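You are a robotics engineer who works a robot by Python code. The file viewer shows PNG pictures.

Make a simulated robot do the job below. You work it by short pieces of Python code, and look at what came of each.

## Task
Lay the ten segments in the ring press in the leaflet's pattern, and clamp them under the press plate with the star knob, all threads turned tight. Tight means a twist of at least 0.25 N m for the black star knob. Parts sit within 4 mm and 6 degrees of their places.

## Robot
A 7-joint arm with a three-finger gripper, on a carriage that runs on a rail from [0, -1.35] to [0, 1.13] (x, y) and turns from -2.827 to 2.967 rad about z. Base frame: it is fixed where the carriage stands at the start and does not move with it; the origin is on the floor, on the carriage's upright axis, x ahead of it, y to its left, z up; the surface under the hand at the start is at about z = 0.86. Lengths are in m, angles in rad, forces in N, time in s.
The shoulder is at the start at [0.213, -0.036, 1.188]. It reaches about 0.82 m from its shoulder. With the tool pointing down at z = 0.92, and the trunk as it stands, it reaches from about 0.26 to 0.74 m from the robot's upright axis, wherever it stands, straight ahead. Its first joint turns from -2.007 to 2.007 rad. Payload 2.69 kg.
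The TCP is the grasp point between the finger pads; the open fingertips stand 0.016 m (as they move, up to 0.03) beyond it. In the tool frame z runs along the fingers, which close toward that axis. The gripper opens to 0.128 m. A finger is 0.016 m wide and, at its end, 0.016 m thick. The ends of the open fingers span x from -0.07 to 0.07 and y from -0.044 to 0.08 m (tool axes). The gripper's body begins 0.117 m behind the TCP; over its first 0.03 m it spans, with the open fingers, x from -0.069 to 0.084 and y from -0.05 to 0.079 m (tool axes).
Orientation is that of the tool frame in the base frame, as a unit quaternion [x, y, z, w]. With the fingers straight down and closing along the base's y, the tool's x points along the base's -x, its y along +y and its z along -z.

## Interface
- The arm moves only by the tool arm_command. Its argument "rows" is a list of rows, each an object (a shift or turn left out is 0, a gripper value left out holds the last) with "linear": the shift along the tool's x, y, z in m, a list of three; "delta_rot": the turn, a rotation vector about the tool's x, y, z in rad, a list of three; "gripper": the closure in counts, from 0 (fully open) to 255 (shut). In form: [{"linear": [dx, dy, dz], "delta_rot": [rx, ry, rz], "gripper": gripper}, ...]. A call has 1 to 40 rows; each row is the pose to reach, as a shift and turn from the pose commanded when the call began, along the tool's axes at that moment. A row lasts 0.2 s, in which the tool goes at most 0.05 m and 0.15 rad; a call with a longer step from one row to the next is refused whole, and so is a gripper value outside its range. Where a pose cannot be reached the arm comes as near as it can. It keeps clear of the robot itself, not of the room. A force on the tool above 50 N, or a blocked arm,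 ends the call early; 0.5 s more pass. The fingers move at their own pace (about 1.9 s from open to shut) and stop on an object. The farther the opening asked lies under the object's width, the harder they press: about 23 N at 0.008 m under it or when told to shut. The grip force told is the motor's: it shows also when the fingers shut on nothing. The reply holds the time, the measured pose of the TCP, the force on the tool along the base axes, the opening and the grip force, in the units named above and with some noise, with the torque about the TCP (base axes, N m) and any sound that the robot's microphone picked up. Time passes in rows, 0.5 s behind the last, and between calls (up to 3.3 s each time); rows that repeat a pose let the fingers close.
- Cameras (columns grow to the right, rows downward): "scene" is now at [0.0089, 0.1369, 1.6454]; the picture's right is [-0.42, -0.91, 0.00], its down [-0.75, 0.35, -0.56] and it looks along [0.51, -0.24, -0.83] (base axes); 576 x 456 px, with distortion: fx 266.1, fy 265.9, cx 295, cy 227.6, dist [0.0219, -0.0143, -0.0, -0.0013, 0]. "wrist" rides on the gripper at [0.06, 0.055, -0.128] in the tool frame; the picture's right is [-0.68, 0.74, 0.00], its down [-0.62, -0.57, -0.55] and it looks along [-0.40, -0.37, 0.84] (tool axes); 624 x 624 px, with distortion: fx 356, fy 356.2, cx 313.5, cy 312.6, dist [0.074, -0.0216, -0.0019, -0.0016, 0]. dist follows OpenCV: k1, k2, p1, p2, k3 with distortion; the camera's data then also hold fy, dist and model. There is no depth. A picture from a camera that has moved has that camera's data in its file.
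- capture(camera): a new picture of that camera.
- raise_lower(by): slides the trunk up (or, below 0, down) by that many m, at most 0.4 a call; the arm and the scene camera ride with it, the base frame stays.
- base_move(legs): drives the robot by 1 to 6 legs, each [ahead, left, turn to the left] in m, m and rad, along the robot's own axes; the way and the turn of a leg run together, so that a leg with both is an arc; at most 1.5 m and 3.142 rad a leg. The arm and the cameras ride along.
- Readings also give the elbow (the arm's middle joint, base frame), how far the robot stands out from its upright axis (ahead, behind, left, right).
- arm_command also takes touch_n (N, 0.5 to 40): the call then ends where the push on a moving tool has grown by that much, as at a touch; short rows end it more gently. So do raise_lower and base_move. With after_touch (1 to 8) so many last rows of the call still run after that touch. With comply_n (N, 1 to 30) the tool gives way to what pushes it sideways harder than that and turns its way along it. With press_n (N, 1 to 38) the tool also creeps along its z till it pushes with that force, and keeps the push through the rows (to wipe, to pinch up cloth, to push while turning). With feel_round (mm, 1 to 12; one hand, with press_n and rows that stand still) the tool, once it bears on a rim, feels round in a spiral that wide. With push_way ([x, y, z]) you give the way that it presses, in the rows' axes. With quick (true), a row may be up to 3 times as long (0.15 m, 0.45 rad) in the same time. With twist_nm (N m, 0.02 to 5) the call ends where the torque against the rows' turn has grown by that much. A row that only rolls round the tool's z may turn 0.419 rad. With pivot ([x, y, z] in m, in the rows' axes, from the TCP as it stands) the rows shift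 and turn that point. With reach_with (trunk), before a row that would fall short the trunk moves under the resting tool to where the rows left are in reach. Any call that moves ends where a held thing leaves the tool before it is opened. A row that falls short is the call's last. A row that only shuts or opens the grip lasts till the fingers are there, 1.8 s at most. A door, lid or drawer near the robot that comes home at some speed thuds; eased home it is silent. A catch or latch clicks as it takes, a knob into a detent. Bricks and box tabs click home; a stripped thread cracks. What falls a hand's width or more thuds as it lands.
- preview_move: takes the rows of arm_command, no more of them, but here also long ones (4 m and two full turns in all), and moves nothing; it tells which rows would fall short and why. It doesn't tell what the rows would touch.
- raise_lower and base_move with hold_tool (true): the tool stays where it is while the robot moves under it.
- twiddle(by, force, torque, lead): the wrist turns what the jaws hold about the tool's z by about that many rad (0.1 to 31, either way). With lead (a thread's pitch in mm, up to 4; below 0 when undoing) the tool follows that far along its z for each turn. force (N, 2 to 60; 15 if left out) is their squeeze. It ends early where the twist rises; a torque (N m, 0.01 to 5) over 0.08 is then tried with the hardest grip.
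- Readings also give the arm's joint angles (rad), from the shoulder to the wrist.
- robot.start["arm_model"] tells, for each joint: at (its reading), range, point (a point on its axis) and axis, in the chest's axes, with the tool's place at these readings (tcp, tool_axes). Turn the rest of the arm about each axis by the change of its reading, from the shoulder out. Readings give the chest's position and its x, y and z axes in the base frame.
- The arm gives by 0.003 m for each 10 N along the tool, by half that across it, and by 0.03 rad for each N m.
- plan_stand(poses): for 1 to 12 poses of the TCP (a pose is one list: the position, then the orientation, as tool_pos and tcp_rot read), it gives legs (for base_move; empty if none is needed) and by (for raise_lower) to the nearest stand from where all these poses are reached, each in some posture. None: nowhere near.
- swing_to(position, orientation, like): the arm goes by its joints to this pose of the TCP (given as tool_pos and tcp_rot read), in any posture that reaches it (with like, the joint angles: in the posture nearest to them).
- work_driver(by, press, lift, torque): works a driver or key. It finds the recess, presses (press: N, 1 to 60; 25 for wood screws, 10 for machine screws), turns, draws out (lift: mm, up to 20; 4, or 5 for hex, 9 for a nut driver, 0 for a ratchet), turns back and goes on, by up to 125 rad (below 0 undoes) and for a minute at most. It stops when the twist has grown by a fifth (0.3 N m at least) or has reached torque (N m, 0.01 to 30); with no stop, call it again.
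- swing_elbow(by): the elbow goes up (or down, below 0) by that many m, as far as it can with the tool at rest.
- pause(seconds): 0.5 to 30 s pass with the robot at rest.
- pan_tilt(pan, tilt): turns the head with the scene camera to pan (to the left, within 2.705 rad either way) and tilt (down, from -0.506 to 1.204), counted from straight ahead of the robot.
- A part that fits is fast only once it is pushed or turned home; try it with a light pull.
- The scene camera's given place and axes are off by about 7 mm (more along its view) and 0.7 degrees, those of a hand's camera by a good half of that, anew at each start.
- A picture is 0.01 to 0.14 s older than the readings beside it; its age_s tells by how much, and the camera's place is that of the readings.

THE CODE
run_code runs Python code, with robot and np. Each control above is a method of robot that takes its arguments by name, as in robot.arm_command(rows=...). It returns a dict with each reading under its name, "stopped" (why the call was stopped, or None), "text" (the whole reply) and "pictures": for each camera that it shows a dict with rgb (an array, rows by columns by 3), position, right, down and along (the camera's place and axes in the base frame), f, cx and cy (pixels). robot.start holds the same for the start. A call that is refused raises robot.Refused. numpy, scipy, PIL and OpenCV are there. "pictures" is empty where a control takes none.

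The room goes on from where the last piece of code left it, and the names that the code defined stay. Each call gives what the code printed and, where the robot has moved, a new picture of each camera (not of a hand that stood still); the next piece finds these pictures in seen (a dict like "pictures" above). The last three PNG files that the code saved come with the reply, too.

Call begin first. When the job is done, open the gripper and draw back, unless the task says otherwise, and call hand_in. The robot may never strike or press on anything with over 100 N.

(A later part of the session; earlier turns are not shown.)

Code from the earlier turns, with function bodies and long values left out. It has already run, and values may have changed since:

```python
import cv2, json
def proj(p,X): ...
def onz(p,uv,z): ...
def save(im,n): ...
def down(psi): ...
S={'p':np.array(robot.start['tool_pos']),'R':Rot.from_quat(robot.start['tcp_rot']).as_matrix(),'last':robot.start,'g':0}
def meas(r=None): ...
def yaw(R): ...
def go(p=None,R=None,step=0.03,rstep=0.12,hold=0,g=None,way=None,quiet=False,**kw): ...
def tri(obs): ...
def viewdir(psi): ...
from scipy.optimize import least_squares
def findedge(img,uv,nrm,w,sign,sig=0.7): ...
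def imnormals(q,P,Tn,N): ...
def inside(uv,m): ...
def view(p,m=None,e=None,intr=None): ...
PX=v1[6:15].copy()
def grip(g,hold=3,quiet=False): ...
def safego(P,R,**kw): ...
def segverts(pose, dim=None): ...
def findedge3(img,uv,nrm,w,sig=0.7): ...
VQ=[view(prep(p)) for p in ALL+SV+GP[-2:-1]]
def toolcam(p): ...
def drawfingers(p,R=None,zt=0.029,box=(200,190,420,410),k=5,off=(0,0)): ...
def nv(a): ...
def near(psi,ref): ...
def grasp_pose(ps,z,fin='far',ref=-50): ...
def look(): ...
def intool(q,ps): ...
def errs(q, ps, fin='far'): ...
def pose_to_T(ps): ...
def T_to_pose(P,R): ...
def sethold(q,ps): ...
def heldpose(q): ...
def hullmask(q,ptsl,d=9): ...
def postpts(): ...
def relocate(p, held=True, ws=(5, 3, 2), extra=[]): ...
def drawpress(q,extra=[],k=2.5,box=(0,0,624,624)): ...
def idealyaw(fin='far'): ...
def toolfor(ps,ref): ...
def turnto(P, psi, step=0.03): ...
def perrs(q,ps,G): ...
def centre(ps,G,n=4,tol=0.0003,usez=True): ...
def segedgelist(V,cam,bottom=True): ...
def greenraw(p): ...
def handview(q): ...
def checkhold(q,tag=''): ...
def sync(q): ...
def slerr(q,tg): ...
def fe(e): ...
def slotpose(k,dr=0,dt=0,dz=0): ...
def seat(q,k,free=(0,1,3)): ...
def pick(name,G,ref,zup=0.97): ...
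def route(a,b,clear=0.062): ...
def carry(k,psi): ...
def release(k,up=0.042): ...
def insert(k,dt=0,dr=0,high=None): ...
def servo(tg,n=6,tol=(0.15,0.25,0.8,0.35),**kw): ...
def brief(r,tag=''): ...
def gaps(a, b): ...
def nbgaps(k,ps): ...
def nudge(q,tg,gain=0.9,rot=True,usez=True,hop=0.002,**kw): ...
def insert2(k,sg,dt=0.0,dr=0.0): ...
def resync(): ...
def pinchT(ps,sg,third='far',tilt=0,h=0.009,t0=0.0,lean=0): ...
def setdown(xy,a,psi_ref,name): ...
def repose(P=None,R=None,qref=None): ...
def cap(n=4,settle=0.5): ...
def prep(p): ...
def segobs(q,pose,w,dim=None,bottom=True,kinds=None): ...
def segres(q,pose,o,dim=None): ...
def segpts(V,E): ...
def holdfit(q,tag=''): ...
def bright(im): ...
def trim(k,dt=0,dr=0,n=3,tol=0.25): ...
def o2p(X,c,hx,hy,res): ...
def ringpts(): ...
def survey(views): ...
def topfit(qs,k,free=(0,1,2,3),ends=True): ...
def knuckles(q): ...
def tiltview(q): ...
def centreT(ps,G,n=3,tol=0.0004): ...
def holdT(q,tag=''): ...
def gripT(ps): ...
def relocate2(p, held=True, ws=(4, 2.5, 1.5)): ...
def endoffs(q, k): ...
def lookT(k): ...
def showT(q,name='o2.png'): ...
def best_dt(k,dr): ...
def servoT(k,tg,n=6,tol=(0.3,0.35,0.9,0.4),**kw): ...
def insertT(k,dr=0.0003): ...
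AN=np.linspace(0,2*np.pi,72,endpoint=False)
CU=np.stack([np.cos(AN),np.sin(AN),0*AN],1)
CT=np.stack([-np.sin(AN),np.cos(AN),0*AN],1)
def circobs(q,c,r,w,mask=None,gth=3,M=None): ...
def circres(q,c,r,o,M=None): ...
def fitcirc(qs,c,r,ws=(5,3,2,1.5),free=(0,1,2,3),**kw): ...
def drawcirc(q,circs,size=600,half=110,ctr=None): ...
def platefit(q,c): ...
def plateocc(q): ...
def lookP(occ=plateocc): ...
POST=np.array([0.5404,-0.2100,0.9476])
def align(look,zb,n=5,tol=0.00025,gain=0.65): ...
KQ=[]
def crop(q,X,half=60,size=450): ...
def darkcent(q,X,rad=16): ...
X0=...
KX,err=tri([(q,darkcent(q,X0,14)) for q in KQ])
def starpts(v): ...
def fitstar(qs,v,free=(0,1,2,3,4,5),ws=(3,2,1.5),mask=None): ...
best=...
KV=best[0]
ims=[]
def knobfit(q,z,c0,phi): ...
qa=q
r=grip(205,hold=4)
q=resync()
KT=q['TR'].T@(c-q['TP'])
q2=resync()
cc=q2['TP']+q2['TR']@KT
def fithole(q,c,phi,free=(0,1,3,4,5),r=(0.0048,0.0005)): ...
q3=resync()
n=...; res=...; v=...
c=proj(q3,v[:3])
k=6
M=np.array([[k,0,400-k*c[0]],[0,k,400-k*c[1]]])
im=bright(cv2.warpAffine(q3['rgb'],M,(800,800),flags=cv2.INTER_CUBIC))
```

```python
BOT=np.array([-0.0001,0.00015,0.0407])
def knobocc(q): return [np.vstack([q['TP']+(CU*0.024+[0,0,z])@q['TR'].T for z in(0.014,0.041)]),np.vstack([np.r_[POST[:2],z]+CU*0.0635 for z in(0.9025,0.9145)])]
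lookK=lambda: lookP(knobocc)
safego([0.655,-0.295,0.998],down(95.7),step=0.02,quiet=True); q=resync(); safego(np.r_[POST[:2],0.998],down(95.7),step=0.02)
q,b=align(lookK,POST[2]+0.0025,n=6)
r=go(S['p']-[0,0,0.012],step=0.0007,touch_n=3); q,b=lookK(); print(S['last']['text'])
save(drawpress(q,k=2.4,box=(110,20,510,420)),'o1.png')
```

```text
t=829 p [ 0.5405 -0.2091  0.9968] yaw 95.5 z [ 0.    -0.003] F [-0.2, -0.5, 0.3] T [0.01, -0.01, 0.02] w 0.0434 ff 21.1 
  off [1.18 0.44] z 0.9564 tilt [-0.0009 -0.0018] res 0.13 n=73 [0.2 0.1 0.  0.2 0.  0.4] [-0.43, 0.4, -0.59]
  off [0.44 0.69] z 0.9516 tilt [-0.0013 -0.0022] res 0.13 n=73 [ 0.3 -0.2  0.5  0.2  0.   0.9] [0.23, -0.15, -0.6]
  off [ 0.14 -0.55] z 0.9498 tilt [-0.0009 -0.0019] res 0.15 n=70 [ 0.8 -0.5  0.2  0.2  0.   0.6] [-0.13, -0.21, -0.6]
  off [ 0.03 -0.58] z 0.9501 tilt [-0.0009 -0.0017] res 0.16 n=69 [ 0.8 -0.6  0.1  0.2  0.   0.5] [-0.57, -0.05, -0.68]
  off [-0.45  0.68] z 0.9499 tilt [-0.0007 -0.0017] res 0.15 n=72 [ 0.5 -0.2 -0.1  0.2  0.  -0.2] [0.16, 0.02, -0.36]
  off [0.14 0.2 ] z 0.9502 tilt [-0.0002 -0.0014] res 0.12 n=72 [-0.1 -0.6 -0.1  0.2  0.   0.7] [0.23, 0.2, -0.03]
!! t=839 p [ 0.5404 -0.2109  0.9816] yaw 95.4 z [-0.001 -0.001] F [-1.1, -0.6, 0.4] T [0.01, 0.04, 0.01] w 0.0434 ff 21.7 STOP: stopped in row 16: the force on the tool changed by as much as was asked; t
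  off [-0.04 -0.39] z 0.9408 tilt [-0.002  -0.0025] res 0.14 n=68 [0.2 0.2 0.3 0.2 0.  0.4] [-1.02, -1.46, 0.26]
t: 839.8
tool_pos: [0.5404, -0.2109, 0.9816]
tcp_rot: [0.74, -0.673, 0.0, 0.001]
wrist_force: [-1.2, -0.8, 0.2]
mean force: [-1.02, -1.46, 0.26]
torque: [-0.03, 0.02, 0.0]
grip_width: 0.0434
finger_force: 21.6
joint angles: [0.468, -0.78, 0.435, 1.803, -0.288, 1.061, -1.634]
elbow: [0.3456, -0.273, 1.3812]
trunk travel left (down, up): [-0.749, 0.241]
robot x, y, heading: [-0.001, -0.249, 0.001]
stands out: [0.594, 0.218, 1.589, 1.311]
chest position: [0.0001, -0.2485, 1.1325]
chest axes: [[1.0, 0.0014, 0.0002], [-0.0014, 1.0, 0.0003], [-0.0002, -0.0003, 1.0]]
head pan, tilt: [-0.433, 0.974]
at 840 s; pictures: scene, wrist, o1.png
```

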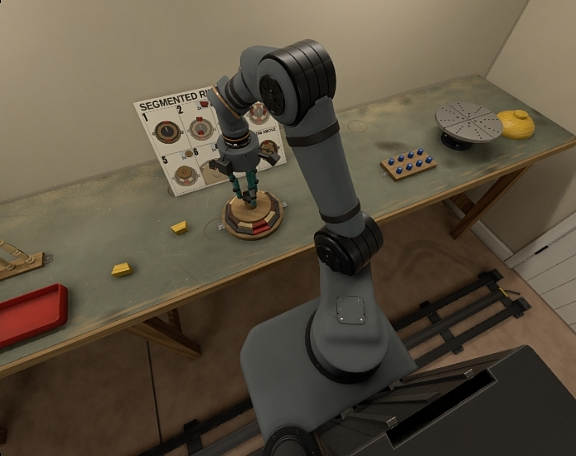

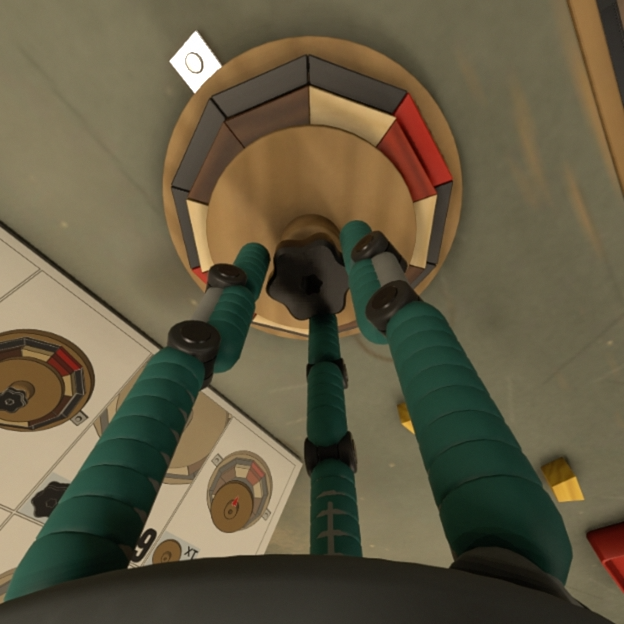

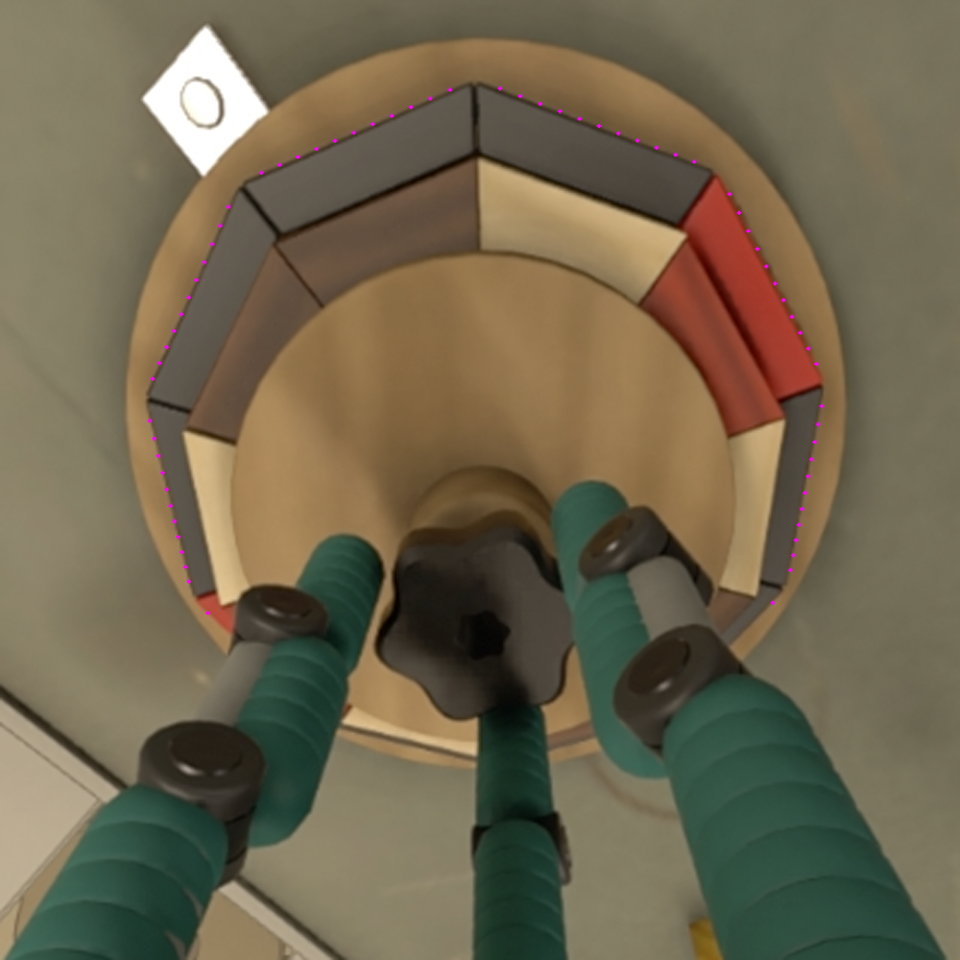

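```python
def roll(deg,step=0.12,**kw):
    n=int(np.ceil(abs(np.radians(deg))/step)); rows=[{'delta_rot':[0,0,np.radians(deg)*i/n]} for i in range(1,n+1)]
    r=robot.arm_command(rows=rows,**kw); S['last']=r; brief(r,'roll %d'%deg); S['p'],S['R']=meas(r); return r
for i in range(3):
    r=roll(100,press_n=4,twist_nm=0.15); print(r['joint angles'])
    q,b=lookK()
    if r['stopped']: break
```

```text
roll 100 t=843 p [ 0.5405 -0.2109  0.9812] yaw -4.5 z [-0.002  0.   ] F [-1.5, -2.4, 5.4] T [-0.01, 0.05, 0.05] w 0.0434 ff 21.7 
[0.312, -0.569, 0.391, 1.88, -0.272, 1.021, 0.061]
  off [-0.2   0.15] z 0.9403 tilt [-0.002  -0.0002] res 0.17 n=67 [-0.4 -0.   0.3 -0.2 -0.  -0. ] [-1.1, -2.34, 4.27]
roll 100 t=847 p [ 0.5403 -0.211   0.9808] yaw -104.5 z [0.004 0.001] F [-1.3, -2.3, 4.7] T [0.0, 0.09, 0.05] w 0.0434 ff 21.4 
[0.096, -0.26, 0.349, 1.953, -0.26, 0.977, 1.73]
  off [0.02 0.16] z 0.9403 tilt [0.0022 0.0006] res 0.09 n=74 [-0.3 -0.   0.5  0.   0.1 -0.5] [-1.72, -2.42, 4.69]
roll 100 t=851 p [ 0.5404 -0.2112  0.9804] yaw 155.5 z [-0.001  0.004] F [-2.4, 0.2, 4.4] T [0.01, 0.07, 0.01] w 0.0434 ff 21.7 
[-0.913, 1.134, 0.553, 1.597, -0.316, 1.169, 3.026]
  off [ 0.06 -0.23] z 0.9397 tilt [-0.0037  0.004 ] res 0.06 n=75 [ 0.8  0.8  0.4 -0.   0.1 -0. ] [-1.23, -2.45, 3.59]
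at 852 s; pictures: scene, wrist
```

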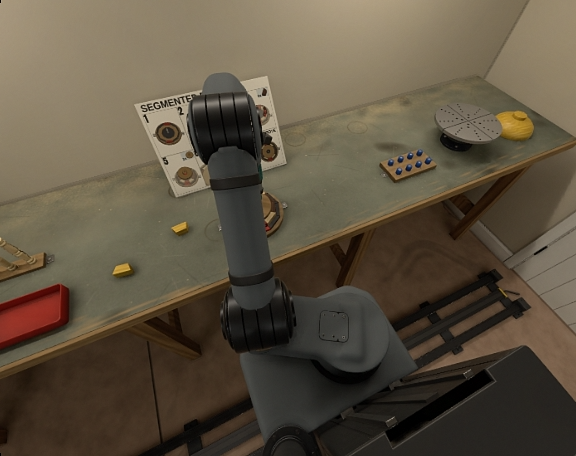

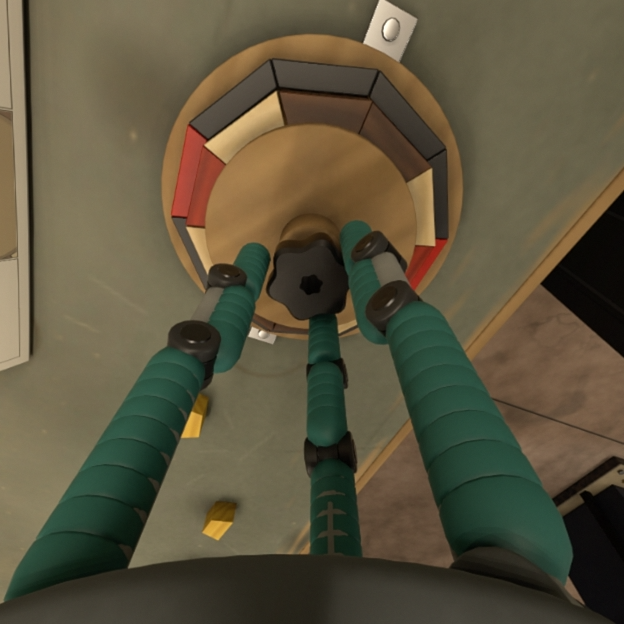

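```python
KZ=0.9397; S['psi']=-204.5; TURNED=300
def regrip(back):
    global KZ
    grip(143,hold=2,quiet=True)
    q,b=lookK(); psi=near(yaw(S['R']),S['psi'])+back
    turnto(np.r_[POST[:2],KZ+BOT[2]+0.001],psi)
    q,b=align(lookK,KZ+BOT[2],n=3,tol=0.0004)
    grip(165,hold=1,quiet=True); r=grip(205,hold=3); assert 0.041<r['grip_width']<0.047 and r['finger_force']>15
    return q
def stroke(deg,tw=0.15):
    global KZ,TURNED
    y0=near(yaw(meas()[1]),S['psi']); r=roll(deg,press_n=3,twist_nm=tw); y1=near(yaw(meas(r)[1]),y0-(deg if not r['stopped'] else deg/2)); S['psi']=y1; TURNED+=y0-y1
    print('   turned %.0f, in all %.0f'%(y0-y1,TURNED),r['joint angles']); q,b=lookK(); KZ=KZ-(y0-y1)/360*0.0015; print('   knob bottom by pitch %.4f'%KZ); return r,q
regrip(300); r,q=stroke(240)
if not r['stopped']: regrip(240); r,q=stroke(240)
```

```text
off [-0.07 -0.31] z 0.9397 tilt [-0.0018  0.0048] res 0.07 n=68 [ 0.5  0.8  0.1 -0.1  0.1 -0.3] [0.02, -0.21, -0.11]
 t=863 p [ 0.5396 -0.2092  0.9779] yaw 95.5 z [ 0.003 -0.003] F [0.2, 0.7, -0.2] T [0.0, 0.01, 0.01] w 0.0557 ff 0.1 
   q [-0.511, 0.616, 0.407, 1.888, -0.267, 0.983, -2.028]
  off [0.02 1.01] z 0.9382 tilt [ 0.0044 -0.0028] res 0.17 n=67 [0.4 0.6 0.4 0.2 0.  0.2] [-0.08, -0.2, 0.12]
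  off [0.17 0.09] z 0.9810 tilt [ 0.0048 -0.004 ] res 0.16 n=69 [-0.4  0.7  0.1  0.2  0.   0.9] [-0.12, -0.18, 0.08]
grip 205 t=869 p [ 0.5397 -0.2093  1.0209] yaw 95.3 z [ 0.006 -0.003] F [-0.3, -0.6, 0.0] T [-0.02, 0.0, 0.03] w 0.0249 ff 0.0 
Traceback (most recent call last):
  File "code85", line 15, in <module>
    regrip(300); r,q=stroke(240)
    ~~~~~~^^^^^
  File "code85", line 9, in regrip
    grip(165,hold=1,quiet=True); r=grip(205,hold=3); assert 0.041<r['grip_width']<0.047 and r['finger_force']>15
                                                            ^^^^^^^^^^^^^^^^^^^^^^^^^^^^^^^^^^^^^^^^^^^^^^^^^^^^
AssertionError
at 869 s; pictures: scene, wrist
```

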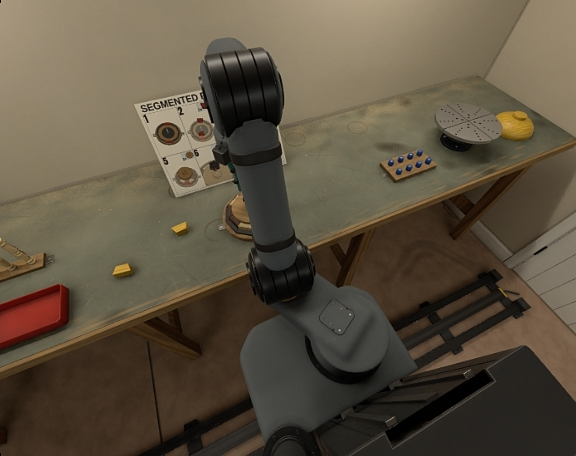

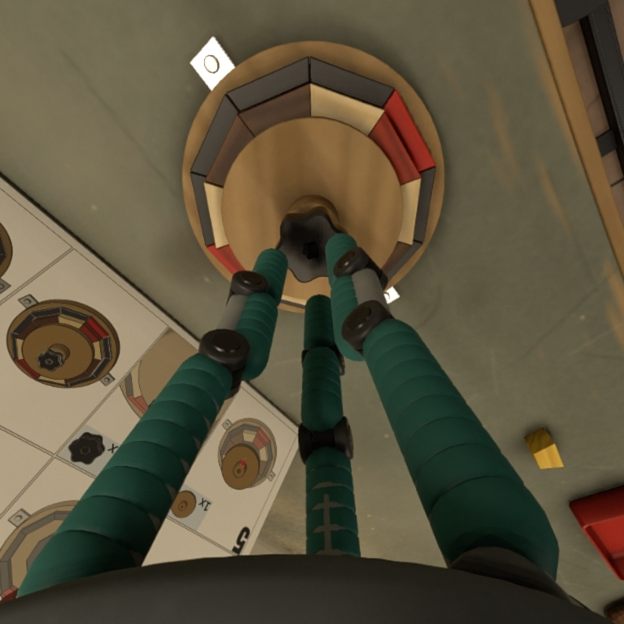

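```python
def regrip(back):
    grip(143,hold=2,quiet=True)
    q,b=lookK(); psi=near(yaw(S['R']),S['psi'])+back
    if back: turnto(np.r_[POST[:2],KZ+BOT[2]+0.002],psi)
    else: r=go(np.r_[POST[:2],KZ+BOT[2]+0.002],down(psi),step=0.004,touch_n=4); assert not r['stopped']
    q,b=align(lookK,KZ,n=3,tol=0.0004)
    grip(165,hold=1,quiet=True); r=grip(205,hold=3); assert 0.041<r['grip_width']<0.047 and r['finger_force']>15
    return q
S['psi']=95.5
regrip(0); r,q=stroke(240)
if not r['stopped']: regrip(240); r,q=stroke(240)
```

```text
off [-0.07  0.18] z 0.9806 tilt [ 0.005  -0.0037] res 0.16 n=69 [-0.2  0.4  0.2  0.2  0.   0.8] [-0.01, -0.34, -0.14]
 t=874 p [ 0.5401 -0.2112  0.9818] yaw 95.4 z [-0.003 -0.   ] F [0.1, -0.4, -0.6] T [0.02, -0.02, 0.01] w 0.0553 ff 0.0 
  off [-0.66 -0.09] z 0.9419 tilt [-0.0043  0.0001] res 0.16 n=67 [ 0.   1.1 -0.1  0.2  0.   0.7] [-0.01, 0.4, 0.03]
  off [ 0.3  -0.51] z 0.9401 tilt [-0.0041 -0.0004] res 0.13 n=67 [ 0.5  0.8 -0.4  0.2  0.   0.3] [0.26, -0.11, -0.22]
  off [-0.26  0.81] z 0.9396 tilt [-0.0031  0.0003] res 0.13 n=67 [-0.3  0.8  0.1  0.2  0.   0.6] [0.38, -0.01, 0.09]
  off [ 0.25 -0.13] z 0.9397 tilt [-0.0041 -0.0004] res 0.13 n=67 [-0.6  0.4 -0.6  0.2  0.   0. ] [-0.39, 0.12, -0.18]
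grip 205 t=880 p [ 0.5409 -0.2105  0.9811] yaw 95.4 z [-0.003 -0.   ] F [-1.5, -1.5, 1.1] T [0.01, 0.05, -0.01] w 0.0437 ff 23.2 
roll 240 t=888 p [ 0.5396 -0.2101  0.9794] yaw -144.8 z [0. 0.] F [-0.2, 0.1, 0.0] T [-0.02, -0.01, 0.04] w 0.0437 ff 23.0 
   turned 240, in all 540 [-0.876, 1.093, 0.539, 1.648, -0.302, 1.117, 2.011]
  off [0.11 0.06] z 0.9388 tilt [0.0001 0.0008] res 0.08 n=73 [ 0.3  0.8  0.4 -0.   0.1  0.2] [0.07, -0.07, 0.12]
   knob bottom by pitch 0.9387
  off [0.11 0.06] z 0.9388 tilt [0.0001 0.0009] res 0.08 n=70 [ 0.3  0.5  0.4 -0.   0.1 -0.1] [-0.04, -0.07, 0.09]
 t=898 p [ 0.5401 -0.2096  0.9807] yaw 95.7 z [-0.001 -0.001] F [0.2, -0.6, -0.1] T [0.03, -0.03, 0.03] w 0.0558 ff 0.0 
   q [-0.354, 0.401, 0.372, 1.939, -0.26, 0.97, -1.97]
  off [-0.25 -0.05] z 0.9393 tilt [ 0.0008 -0.0019] res 0.14 n=67 [-0.3  0.3 -0.3  0.2  0.1  0.6] [-0.58, 0.07, 0.01]
grip 205 t=900 p [ 0.5404 -0.2098  0.9815] yaw 95.4 z [ 0.    -0.003] F [0.3, -0.1, 0.3] T [-0.03, 0.02, -0.01] w 0.0435 ff 22.7 
roll 240 t=908 p [ 0.5392 -0.2102  0.9803] yaw -144.7 z [0.002 0.001] F [-0.3, -0.5, 2.5] T [0.0, 0.03, 0.03] w 0.0435 ff 23.2 
   turned 240, in all 780 [-0.798, 0.995, 0.506, 1.705, -0.295, 1.091, 2.035]
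  off [0.08 0.01] z 0.9391 tilt [-0.0007 -0.0001] res 0.09 n=74 [ 0.3  1.   0.3 -0.   0.1  0.1] [0.05, 0.0, 3.25]
   knob bottom by pitch 0.9377
at 908 s; pictures: scene, wrist
```

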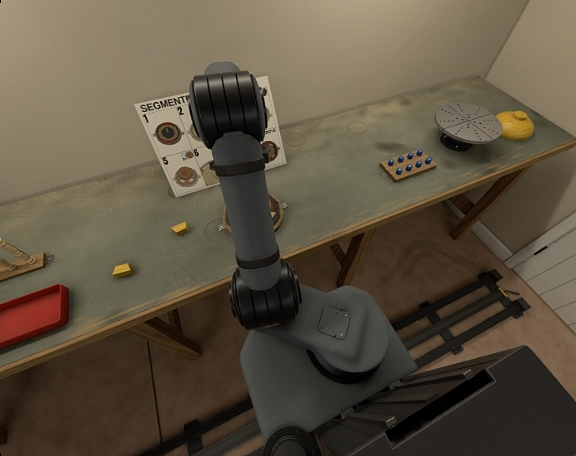

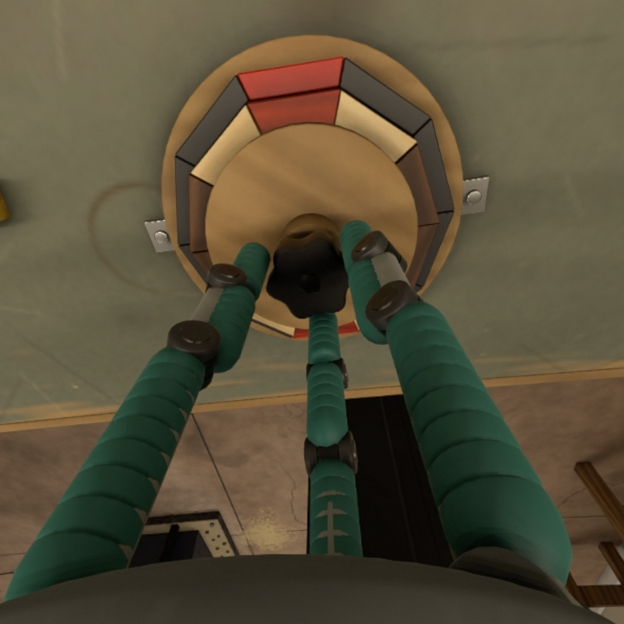

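```python
def knobz(q,z0):
    # height of the knob's top, with its axis on the post
    best=None
    for ph in np.radians([0,15,30,45]):
        v,res,n=fithole(q,np.r_[POST[:2],z0],ph,free=(2,3),r=(0.00524,0.00044))
        if best is None or (res<best[1] and n>30): best=(v,res,n)
    return best[0][2],np.degrees(best[0][3])%60,best[1],best[2]
print(knobz(q,KZ+0.0258),'expected',KZ+0.0258)
for i in range(3):
    qa=regrip(240); print(' top',knobz(qa,KZ+0.0258)); r,q=stroke(240); print(' top',knobz(q,KZ+0.0258),'expected %.4f'%(KZ+0.0258))
    if r['stopped']: print(r['text']); break
```

```text
(np.float64(0.9630869483312565), np.float64(35.74295422999027), np.float64(0.11794498264247923), np.int64(49)) expected 0.9634985823129636
  off [ 0.11 -0.01] z 0.9381 tilt [-0.001   0.0005] res 0.06 n=69 [ 0.8  0.8  0.9 -0.   0.1 -0.1] [-0.2, -0.09, 0.21]
 t=918 p [ 0.5398 -0.2104  0.9807] yaw 95.7 z [ 0.003 -0.003] F [0.1, -1.5, 0.8] T [-0.02, 0.01, 0.02] w 0.0567 ff 0.1 
   q [-0.251, 0.253, 0.353, 1.965, -0.258, 0.958, -1.922]
  off [-0.28 -0.56] z 0.9396 tilt [ 0.0029 -0.0021] res 0.13 n=67 [ 0.1  0.5 -0.4  0.2  0.1  0.5] [0.11, 0.15, 0.18]
  off [0.29 0.47] z 0.9375 tilt [ 0.0013 -0.0021] res 0.16 n=67 [0.3 0.2 0.5 0.2 0.  0.3] [-0.34, 0.52, 0.26]
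  off [-0.14 -0.37] z 0.9378 tilt [ 0.0023 -0.0019] res 0.14 n=67 [0.7 0.2 0.2 0.2 0.  0.2] [-0.07, 0.03, 0.15]
grip 205 t=923 p [ 0.539  -0.2099  0.9784] yaw 95.5 z [ 0.003 -0.003] F [-0.6, 1.1, -0.5] T [0.02, 0.02, 0.02] w 0.0437 ff 23.1 
 top (np.float64(0.9622877130082511), np.float64(36.67467181760548), np.float64(0.1093194799918295), np.int64(72))
roll 240 t=930 p [ 0.5393 -0.211   0.9786] yaw -144.6 z [-0.001 -0.003] F [0.4, 0.1, 3.2] T [0.18, -0.11, 0.06] w 0.0437 ff 22.9 
   turned 240, in all 1020 [-0.733, 0.915, 0.483, 1.752, -0.286, 1.061, 2.059]
  off [0.05 0.01] z 0.9371 tilt [-0.0009 -0.0005] res 0.07 n=73 [ 0.2  0.9  0.1 -0.   0.1 -0.1] [0.11, -0.06, 2.47]
   knob bottom by pitch 0.9367
 top (np.float64(0.9622127632277299), np.float64(36.008924523185996), np.float64(0.14564713779444627), np.int64(52)) expected 0.9625
  off [0.13 0.03] z 0.9361 tilt [-0.0019 -0.0009] res 0.06 n=68 [ 0.2  0.7  0.5 -0.   0.  -0.1] [0.08, -0.12, 0.14]
 t=940 p [ 0.5394 -0.2114  0.9784] yaw 95.6 z [-0.006 -0.003] F [0.4, 1.0, 0.5] T [0.02, 0.03, 0.01] w 0.0569 ff 0.1 
   q [-0.176, 0.14, 0.354, 1.97, -0.258, 0.958, -1.883]
  off [-0.38 -0.51] z 0.9380 tilt [-0.0047 -0.0019] res 0.15 n=66 [0.3 0.9 0.4 0.2 0.  0. ] [-0.27, -0.28, -0.35]
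  off [-0.37 -0.48] z 0.9370 tilt [-0.0052 -0.0019] res 0.16 n=66 [0.6 0.2 0.2 0.2 0.  0.1] [-0.02, -0.13, 0.0]
  off [-0.38 -0.5 ] z 0.9367 tilt [-0.0046 -0.0016] res 0.14 n=66 [0.4 0.  0.  0.2 0.  0.2] [-0.09, 0.09, -0.09]
  off [0.02 0.39] z 0.9367 tilt [-0.0049 -0.0028] res 0.12 n=67 [ 0.5  0.5 -0.   0.2  0.  -0. ] [-0.11, 0.06, 0.13]
grip 205 t=946 p [ 0.54   -0.2102  0.9782] yaw 95.4 z [-0.004 -0.004] F [0.3, -1.0, 0.5] T [-0.02, 0.06, -0.03] w 0.0439 ff 23.3 
 top (np.float64(0.9614084571388305), np.float64(36.58420184270581), np.float64(0.10993761503725427), np.int64(72))
roll 240 t=954 p [ 0.5407 -0.211   0.9764] yaw -144.8 z [-0.003  0.001] F [-1.0, -2.0, 2.6] T [0.03, 0.0, 0.02] w 0.0439 ff 22.8 
   turned 240, in all 1261 [-0.684, 0.852, 0.469, 1.785, -0.279, 1.04, 2.084]
  off [0.01 0.06] z 0.9360 tilt [-0.0022  0.0004] res 0.05 n=73 [ 0.   1.   0.4 -0.   0.1  0.7] [-0.42, -1.98, 2.8]
   knob bottom by pitch 0.9357
 top (np.float64(0.9608701520288603), np.float64(35.63358946882138), np.float64(0.19172694610983165), np.int64(53)) expected 0.9615
  off [0.43 0.92] z 0.9351 tilt [-0.0025  0.0006] res 0.05 n=68 [0.2 0.3 0.2 0.  0.1 0. ] [0.13, 0.05, -0.08]
 t=964 p [ 0.5401 -0.2108  0.9776] yaw 95.4 z [ 0.004 -0.001] F [0.2, -0.3, 0.9] T [0.01, -0.05, -0.02] w 0.056 ff 0.0 
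   q [-0.129, 0.075, 0.351, 1.988, -0.246, 0.932, -1.857]
  off [ 0.32 -0.68] z 0.9369 tilt [0.0028 0.0001] res 0.14 n=67 [0.5 0.3 0.4 0.2 0.  0.4] [-0.26, 0.21, -0.44]
  off [-0.47 -0.22] z 0.9358 tilt [ 0.0038 -0.0001] res 0.12 n=67 [-0.2  0.1  0.5  0.2  0.   0.3] [0.2, 0.52, 0.02]
  off [-0.45 -0.21] z 0.9358 tilt [ 0.0038 -0.0001] res 0.14 n=67 [-0.2  0.1  0.5  0.2  0.   0.4] [0.09, -0.14, -0.29]
  off [ 0.15 -0.07] z 0.9359 tilt [0.0041 0.0002] res 0.16 n=67 [-0.1 -0.  -0.2  0.2  0.   0.7] [-0.08, 0.16, 0.12]
grip 205 t=971 p [ 0.5396 -0.2095  0.9775] yaw 95.3 z [ 0.004 -0.001] F [-0.8, -0.6, -0.3] T [-0.02, 0.0, 0.0] w 0.0439 ff 22.8 
 top (np.float64(0.9602998569871306), np.float64(35.9712178049893), np.float64(0.16405485523655228), np.int64(72))
roll 240 t=979 p [ 0.5404 -0.2102  0.9761] yaw -87.9 z [-0.001 -0.001] F [1.4, -1.2, 0.9] T [-0.06, 0.0, -0.11] w 0.0439 ff 22.5 STOP: stopped in row 28: the torque grew by the amount asked; the commanded pose 
   turned 183, in all 1444 [-0.539, 0.66, 0.424, 1.873, -0.265, 0.988, 1.154]
  off [-0.05  0.05] z 0.9355 tilt [-0.002  -0.0007] res 0.04 n=70 [-0.4  0.5  0.3 -0.   0.   0.3] [0.47, -0.33, -0.1]
   knob bottom by pitch 0.9349
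 top (np.float64(0.9602716086419343), np.float64(32.88033596327887), np.float64(0.10427203098843374), np.int64(62)) expected 0.9607
t: 978.6
tool_pos: [0.5404, -0.2102, 0.9761]
tcp_rot: [0.694, 0.72, -0.001, 0.0]
wrist_force: [1.4, -1.2, 0.9]
torque: [-0.06, 0.0, -0.11]
grip_width: 0.0439
finger_force: 22.5
joint angles: [-0.539, 0.66, 0.424, 1.873, -0.265, 0.988, 1.154]
elbow: [0.3422, -0.1868, 1.3844]
joints allow a turn about the tool's z of: [1.92, -4.538]
trunk travel left (down, up): [-0.754, 0.236]
robot x, y, heading: [-0.001, -0.249, 0.001]
stands out: [0.616, 0.219, 1.589, 1.311]
chest position: [0.001, -0.2507, 1.1362]
chest axes: [[1.0, 0.0015, 0.0], [-0.0015, 1.0, 0.0], [0.0, 0.0, 1.0]]
head pan, tilt: [-0.433, 0.974]
stopped in row 28: the torque grew by the amount asked; the commanded pose is now the measured one
at 979 s; pictures: scene, wrist
```

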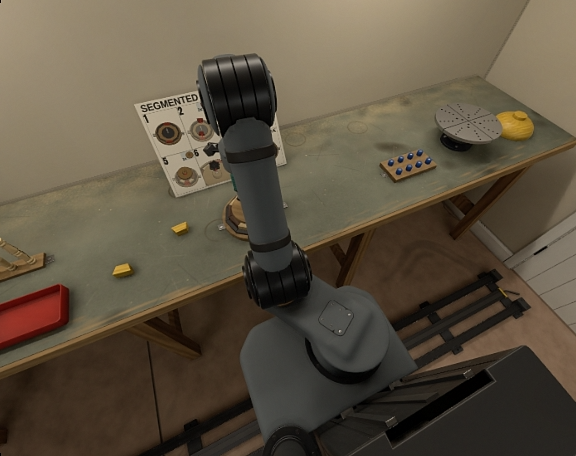

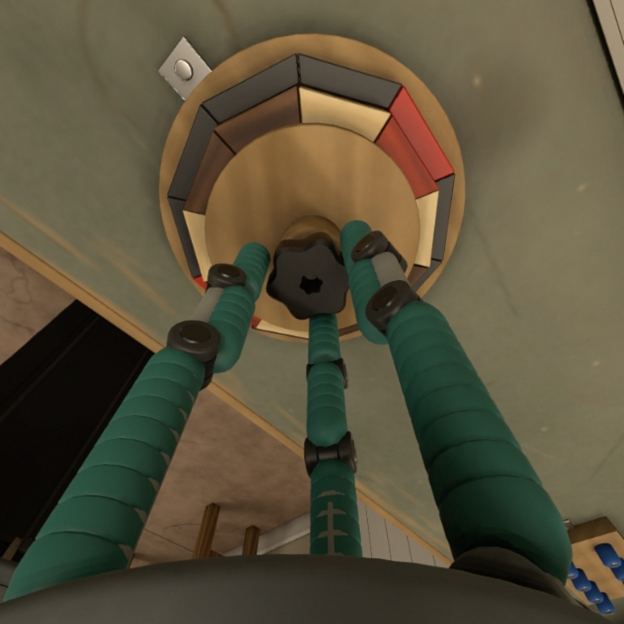

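```python
def torque(n=4):
    T=[];F=[]
    for i in range(n):
        r=robot.pause(seconds=0.5); S['last']=r; T.append(r['torque']); F.append(r['mean force'])
    return np.mean(T,0),np.mean(F,0)
print('at rest',torque())
LOG=[]
for i in range(25):
    r=robot.arm_command(rows=[{'delta_rot':[0,0,np.radians(0.5)]},{'delta_rot':[0,0,np.radians(1.0)]}]); t0=r['torque'][2]
    ex=[l for l in r['text'].split('\n') if 'sound' in l or 'heard' in l or 'crack' in l]
    T,F=torque(2); LOG.append((i+1,t0,T[2])); print(i+1,'yaw %.1f'%yaw(meas()[1]),'Tz',t0,T.round(2),F.round(1),S['last']['grip_width'],r['stopped'],ex)
    if T[2]>0.37 or r['stopped'] or ex: break
p=cap(); q=relocate(p,held=False,extra=knobocc(view(p))); print(knobz(q,0.9603),torque())
```

```text
at rest (array([-0.03  , -0.0125, -0.0425]), array([0.05  , 0.0125, 0.1225]))
1 yaw -88.9 Tz 0.17 [-0.01  0.    0.09] [-0.2 -0.   0. ] 0.0439 None []
2 yaw -89.8 Tz 0.14 [-0.01 -0.01  0.1 ] [ 0.  -0.2  0.2] 0.0436 None []
3 yaw -90.8 Tz 0.19 [ 0.01 -0.04  0.07] [-0.3 -0.4  0.1] 0.0441 None []
4 yaw -91.8 Tz 0.15 [0.02 0.03 0.1 ] [-0.3 -0.1 -0.1] 0.0441 None []
5 yaw -92.8 Tz 0.15 [-0.03  0.01  0.09] [ 0.3 -0.1 -0.1] 0.0438 None []
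6 yaw -93.7 Tz 0.19 [0.04 0.   0.1 ] [-0.1 -0.2  0.2] 0.0438 None []
7 yaw -94.6 Tz 0.14 [0.04 0.03 0.08] [ 0.  -0.1  0.3] 0.0439 None []
8 yaw -95.4 Tz 0.16 [0.   0.01 0.14] [-0.1 -0.1  0.1] 0.0438 None []
9 yaw -96.5 Tz 0.17 [0.   0.02 0.09] [ 0.2  0.1 -0. ] 0.0438 None []
10 yaw -97.5 Tz 0.18 [0.   0.03 0.11] [-0.1  0.1  0.1] 0.0438 None []
11 yaw -98.6 Tz 0.19 [-0.02 -0.06  0.1 ] [-0.2 -0.1  0.3] 0.0438 None []
12 yaw -99.4 Tz 0.2 [ 0.05 -0.05  0.08] [-0.4  0.   0.1] 0.0438 None []
13 yaw -100.6 Tz 0.16 [ 0.   -0.02  0.12] [-0.4 -0.1 -0. ] 0.0438 None []
14 yaw -101.4 Tz 0.19 [ 0.01 -0.02  0.14] [-0.2 -0.2 -0. ] 0.0438 None []
15 yaw -102.5 Tz 0.18 [ 0.02 -0.02  0.08] [ 0.2 -0.2  0.3] 0.0438 None []
16 yaw -103.6 Tz 0.24 [ 0.03 -0.02  0.12] [-0.  -0.4  0.1] 0.0438 None []
17 yaw -104.5 Tz 0.18 [-0.01  0.    0.12] [ 0.2 -0.2 -0. ] 0.0438 None []
18 yaw -105.7 Tz 0.21 [-0.01  0.01  0.2 ] [ 0.  -0.   0.3] 0.0438 None []
19 yaw -106.5 Tz 0.22 [-0.    0.02  0.14] [ 0.  -0.2  0.1] 0.0438 None []
20 yaw -107.8 Tz 0.18 [-0.04 -0.    0.12] [0.4 0.1 0.2] 0.0438 None []
21 yaw -108.7 Tz 0.2 [-0.01  0.04  0.13] [ 0.1 -0.2  0.2] 0.0438 None []
22 yaw -109.4 Tz 0.18 [0.01 0.02 0.12] [0. 0. 0.] 0.0438 None []
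23 yaw -110.5 Tz 0.17 [ 0.01 -0.06  0.16] [-0.1  0.   0.3] 0.0438 None []
24 yaw -111.8 Tz 0.2 [-0.05 -0.    0.15] [-0.2 -0.2  0.1] 0.0438 None []
25 yaw -112.4 Tz 0.24 [0.01 0.02 0.15] [-0.2 -0.1  0.2] 0.0438 None []
(np.float64(0.9601318732654585), np.float64(8.399619418156604), np.float64(0.05983159110727878), np.int64(71)) (array([-0.005,  0.005,  0.08 ]), array([ 0.07 , -0.15 ,  0.305]))
at 1022 s; pictures: scene, wrist
```

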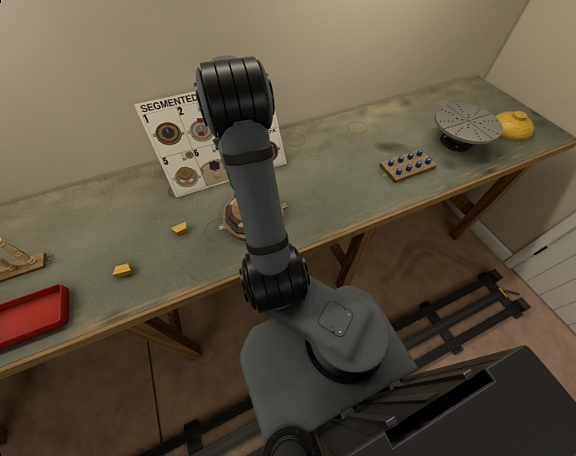

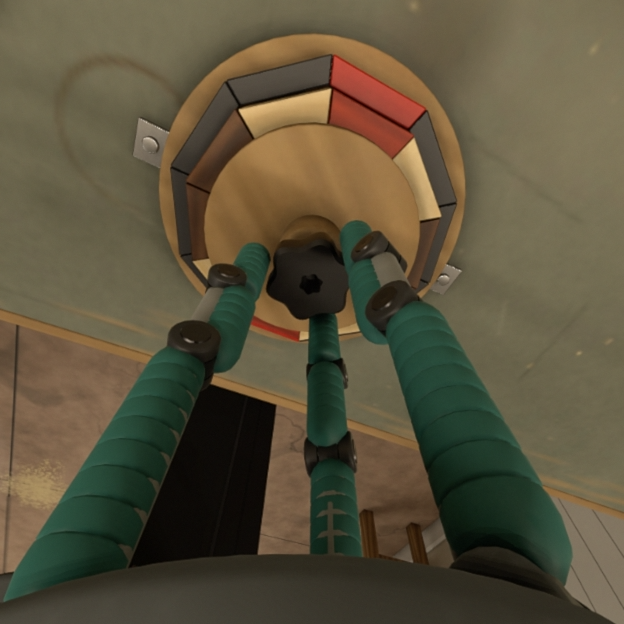

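```python
def tighten(nmax,goal,dstep=5):
    Ts=[]
    for i in range(nmax):
        r=robot.arm_command(rows=[{'delta_rot':[0,0,np.radians(dstep*j/4)]} for j in(1,2,3,4)]); S['last']=r; Ts.append(r['torque'][2])
        ex=[l for l in r['text'].split('\n') if not any(l.startswith(k) for k in ('t:','tool_pos','tcp_rot','wrist_force','torque:','grip_width','finger_force','joint angles','elbow','trunk travel','robot x','stands out','chest ','head pan','joints allow','mean force'))]
        print('yaw %.1f'%yaw(meas()[1]),'T',r['torque'],'F',r['wrist_force'],r['grip_width'],'q7 %.2f'%r['joint angles'][6],r['stopped'],ex)
        if r['stopped'] or ex or (len(Ts)>1 and np.mean(Ts[-2:])>=goal) or Ts[-1]>goal+0.08 or r['joint angles'][6]>2.8: break
    p=cap(); q=relocate(p,held=False,extra=knobocc(view(p))); sync(q); k=knobz(q,0.9601); print('knob',k,'lobe minus hand yaw %.1f'%((k[1]-yaw(q['TR']))%60)); return q
print('lobe minus hand yaw before %.1f'%((8.4-yaw(q['TR']))%60))
q=tighten(12,0.38)
```

```text
lobe minus hand yaw before 0.9
yaw -117.3 T [0.04, 0.01, 0.25] F [0.0, -0.5, 0.7] 0.0438 q7 1.64 None []
yaw -122.2 T [0.06, 0.04, 0.26] F [1.4, 0.2, 0.7] 0.0438 q7 1.72 None []
yaw -127.5 T [0.06, -0.01, 0.26] F [0.5, -0.5, -0.4] 0.0438 q7 1.81 None []
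yaw -132.2 T [-0.02, 0.02, 0.32] F [0.1, -0.1, 0.2] 0.0438 q7 1.89 None []
yaw -137.3 T [-0.04, 0.01, 0.32] F [-0.7, 0.2, -0.2] 0.0438 q7 1.97 None []
yaw -142.2 T [0.03, -0.03, 0.29] F [-0.1, -0.2, -0.2] 0.0438 q7 2.05 None []
yaw -147.2 T [0.04, -0.04, 0.37] F [-0.5, -1.0, 0.5] 0.0438 q7 2.13 None []
yaw -152.2 T [-0.02, -0.02, 0.38] F [-0.2, -0.6, -0.3] 0.0438 q7 2.22 None []
yaw -156.8 T [-0.02, 0.05, 0.41] F [0.0, -0.9, 0.2] 0.0438 q7 2.30 None []
knob (np.float64(0.9599130414948762), np.float64(23.191101966065716), np.float64(0.1711296266771294), np.int64(62)) lobe minus hand yaw 0.4
at 1032 s; pictures: scene, wrist
```

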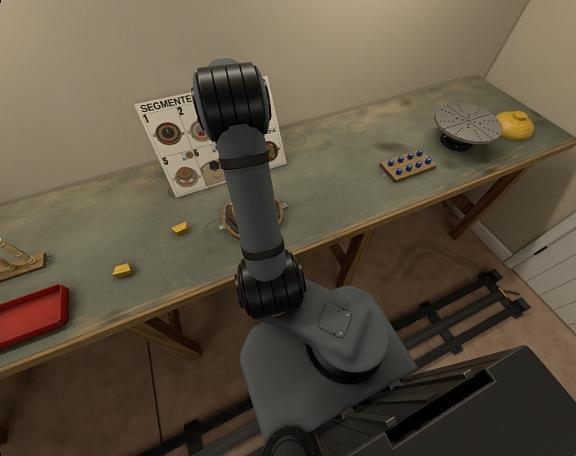

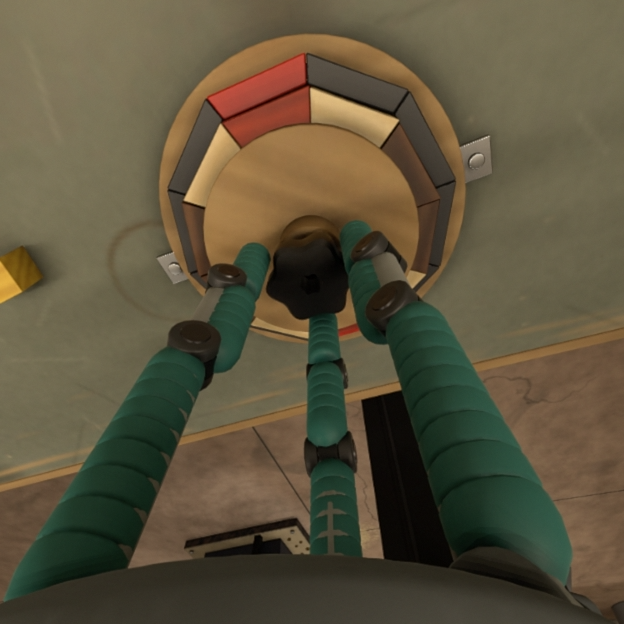

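```python
print('held',torque(4))
grip(143,hold=2); print('zero',torque(6))
p=cap(); q=relocate(p,held=False,extra=knobocc(view(p))); sync(q); print('knob after release',knobz(q,0.9599))
r=go(S['p']+[0,0,0.05],step=0.008,touch_n=4); assert not r['stopped']
grip(0,quiet=True); S['psi']=-157
FQ=[]
for psi in(-137,-47,42,110):
    c=PX[:2]+0.0*viewdir(psi); turnto([*c,1.04],psi); p=cap(); q=relocate(p,held=False,extra=[np.vstack([np.r_[POST[:2],z]+CU*0.0635 for z in(0.9025,0.9145)]),np.vstack([np.r_[POST[:2],z]+CU*0.024 for z in(0.93,0.961)])]); sync(q); FQ.append(q)
print('plate rim',fitcirc(FQ,[POST[0],POST[1],0.914],0.0626,ws=(3,2,1.5)))
for q in FQ: print('knob',knobz(q,0.9599))
# visible outer top edges of the ten segments
for k in range(10):
    ps=slotpose(k); ps[2]-=0.0005; V=segverts(ps); res=[]
    for q in FQ:
        E=[e for e in segedgelist(V,q['position']) if e[0]==0 and e[1]==1]
        m=hullmask(q,[np.vstack([np.r_[POST[:2],z]+CU*0.0635 for z in(0.9025,0.9145)])],5)|q['gm']
        if not E: continue
        P,T,K=segpts(V,E[:1]); N=np.cross(T,[0,0,1.]); uv,n=imnormals(q,P,T,N); d,g=findedge3(q['fl'],uv,n,2.5); ok=(g>4)&inside(uv,m); sc=((proj(q,P+1e-3*N)-uv)*n).sum(1)
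        if ok.sum()>5: res.append(round(float(np.median((d/sc)[ok])),1))
    print('slot',k,'outer edge off (mm)',res)
save(np.vstack([np.hstack([crop(q,[POST[0],POST[1],0.89],160,760) for q in FQ[i:i+2]]) for i in(0,2)]),'o1.png')
```

```text
held (array([-0.03 ,  0.005,  0.155]), array([-0.1175,  0.035 ,  0.1625]))
grip 143 t=1035 p [ 0.5405 -0.2103  0.9759] yaw -157.9 z [-0.     0.002] F [0.3, 0.1, -1.0] T [-0.01, 0.01, 0.01] w 0.0557 ff 0.0 
zero (array([ 0.005 , -0.005 ,  0.0033]), array([-0.1167, -0.0417,  0.0333]))
knob after release (np.float64(0.9599663826159722), np.float64(23.480235275451143), np.float64(0.1986602475326455), np.int64(67))
 t=1041 p [ 0.5382 -0.2099  1.0264] yaw -157.9 z [-0.     0.002] F [0.6, -0.1, 0.0] T [-0.03, -0.04, 0.01] w 0.0557 ff 0.0 
 t=1044 p [ 0.5403 -0.2099  1.0401] yaw -136.6 z [-0.001 -0.003] F [-0.6, 0.3, 0.4] T [0.0, 0.0, -0.02] w 0.1275 ff 0.1 
   q [-0.578, 0.71, 0.339, 1.714, -0.36, 1.283, 1.895]
 t=1048 p [ 0.5392 -0.2116  1.0402] yaw -46.7 z [ 0.003 -0.008] F [0.6, 0.2, -0.2] T [0.04, -0.02, 0.01] w 0.1275 ff 0.1 
   q [-0.367, 0.415, 0.276, 1.808, -0.351, 1.241, 0.428]
 t=1052 p [ 0.5398 -0.2107  1.0386] yaw 42.1 z [-0.003  0.003] F [0.8, -0.4, 0.3] T [0.0, -0.02, 0.0] w 0.1275 ff 0.1 
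   q [-0.126, 0.075, 0.257, 1.84, -0.335, 1.234, -1.025]
 t=1054 p [ 0.5397 -0.2114  1.0404] yaw 110.2 z [0.003 0.   ] F [0.3, 1.0, 0.5] T [-0.01, -0.01, 0.0] w 0.1275 ff 0.0 
   q [0.014, -0.14, 0.25, 1.847, -0.337, 1.225, -2.136]
plate rim (array([ 0.5409, -0.2099,  0.9136,  0.0629]), np.float64(0.16905906819032396), 290)
knob (np.float64(0.9598919687379954), np.float64(24.12665905622419), np.float64(0.10369741784230313), np.int64(50))
knob (np.float64(0.9592435477498992), np.float64(24.50306273707534), np.float64(0.19327092484703723), np.int64(54))
knob (np.float64(0.9591354628656543), np.float64(23.87015517805482), np.float64(0.16848472390883118), np.int64(49))
knob (np.float64(0.9588118758419772), np.float64(23.762607220347267), np.float64(0.1510312142187832), np.int64(51))
slot 0 outer edge off (mm) [0.2, -0.1, 0.0]
slot 1 outer edge off (mm) [-0.1, -0.2, -0.2, -0.3]
slot 2 outer edge off (mm) [0.4, 0.1]
slot 3 outer edge off (mm) [-0.3, 0.3, 0.1]
slot 4 outer edge off (mm) [-0.1, -0.1, -0.3, -0.3]
slot 5 outer edge off (mm) [-2.4, -0.8, -0.4]
slot 6 outer edge off (mm) [0.4, 0.4, 0.1, 0.4]
slot 7 outer edge off (mm) [-0.4, -0.6]
slot 8 outer edge off (mm) [-0.7, -0.7, -0.5]
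slot 9 outer edge off (mm) [-0.1, -0.4, -0.2, -0.2]
at 1055 s; pictures: scene, wrist, o1.png
```

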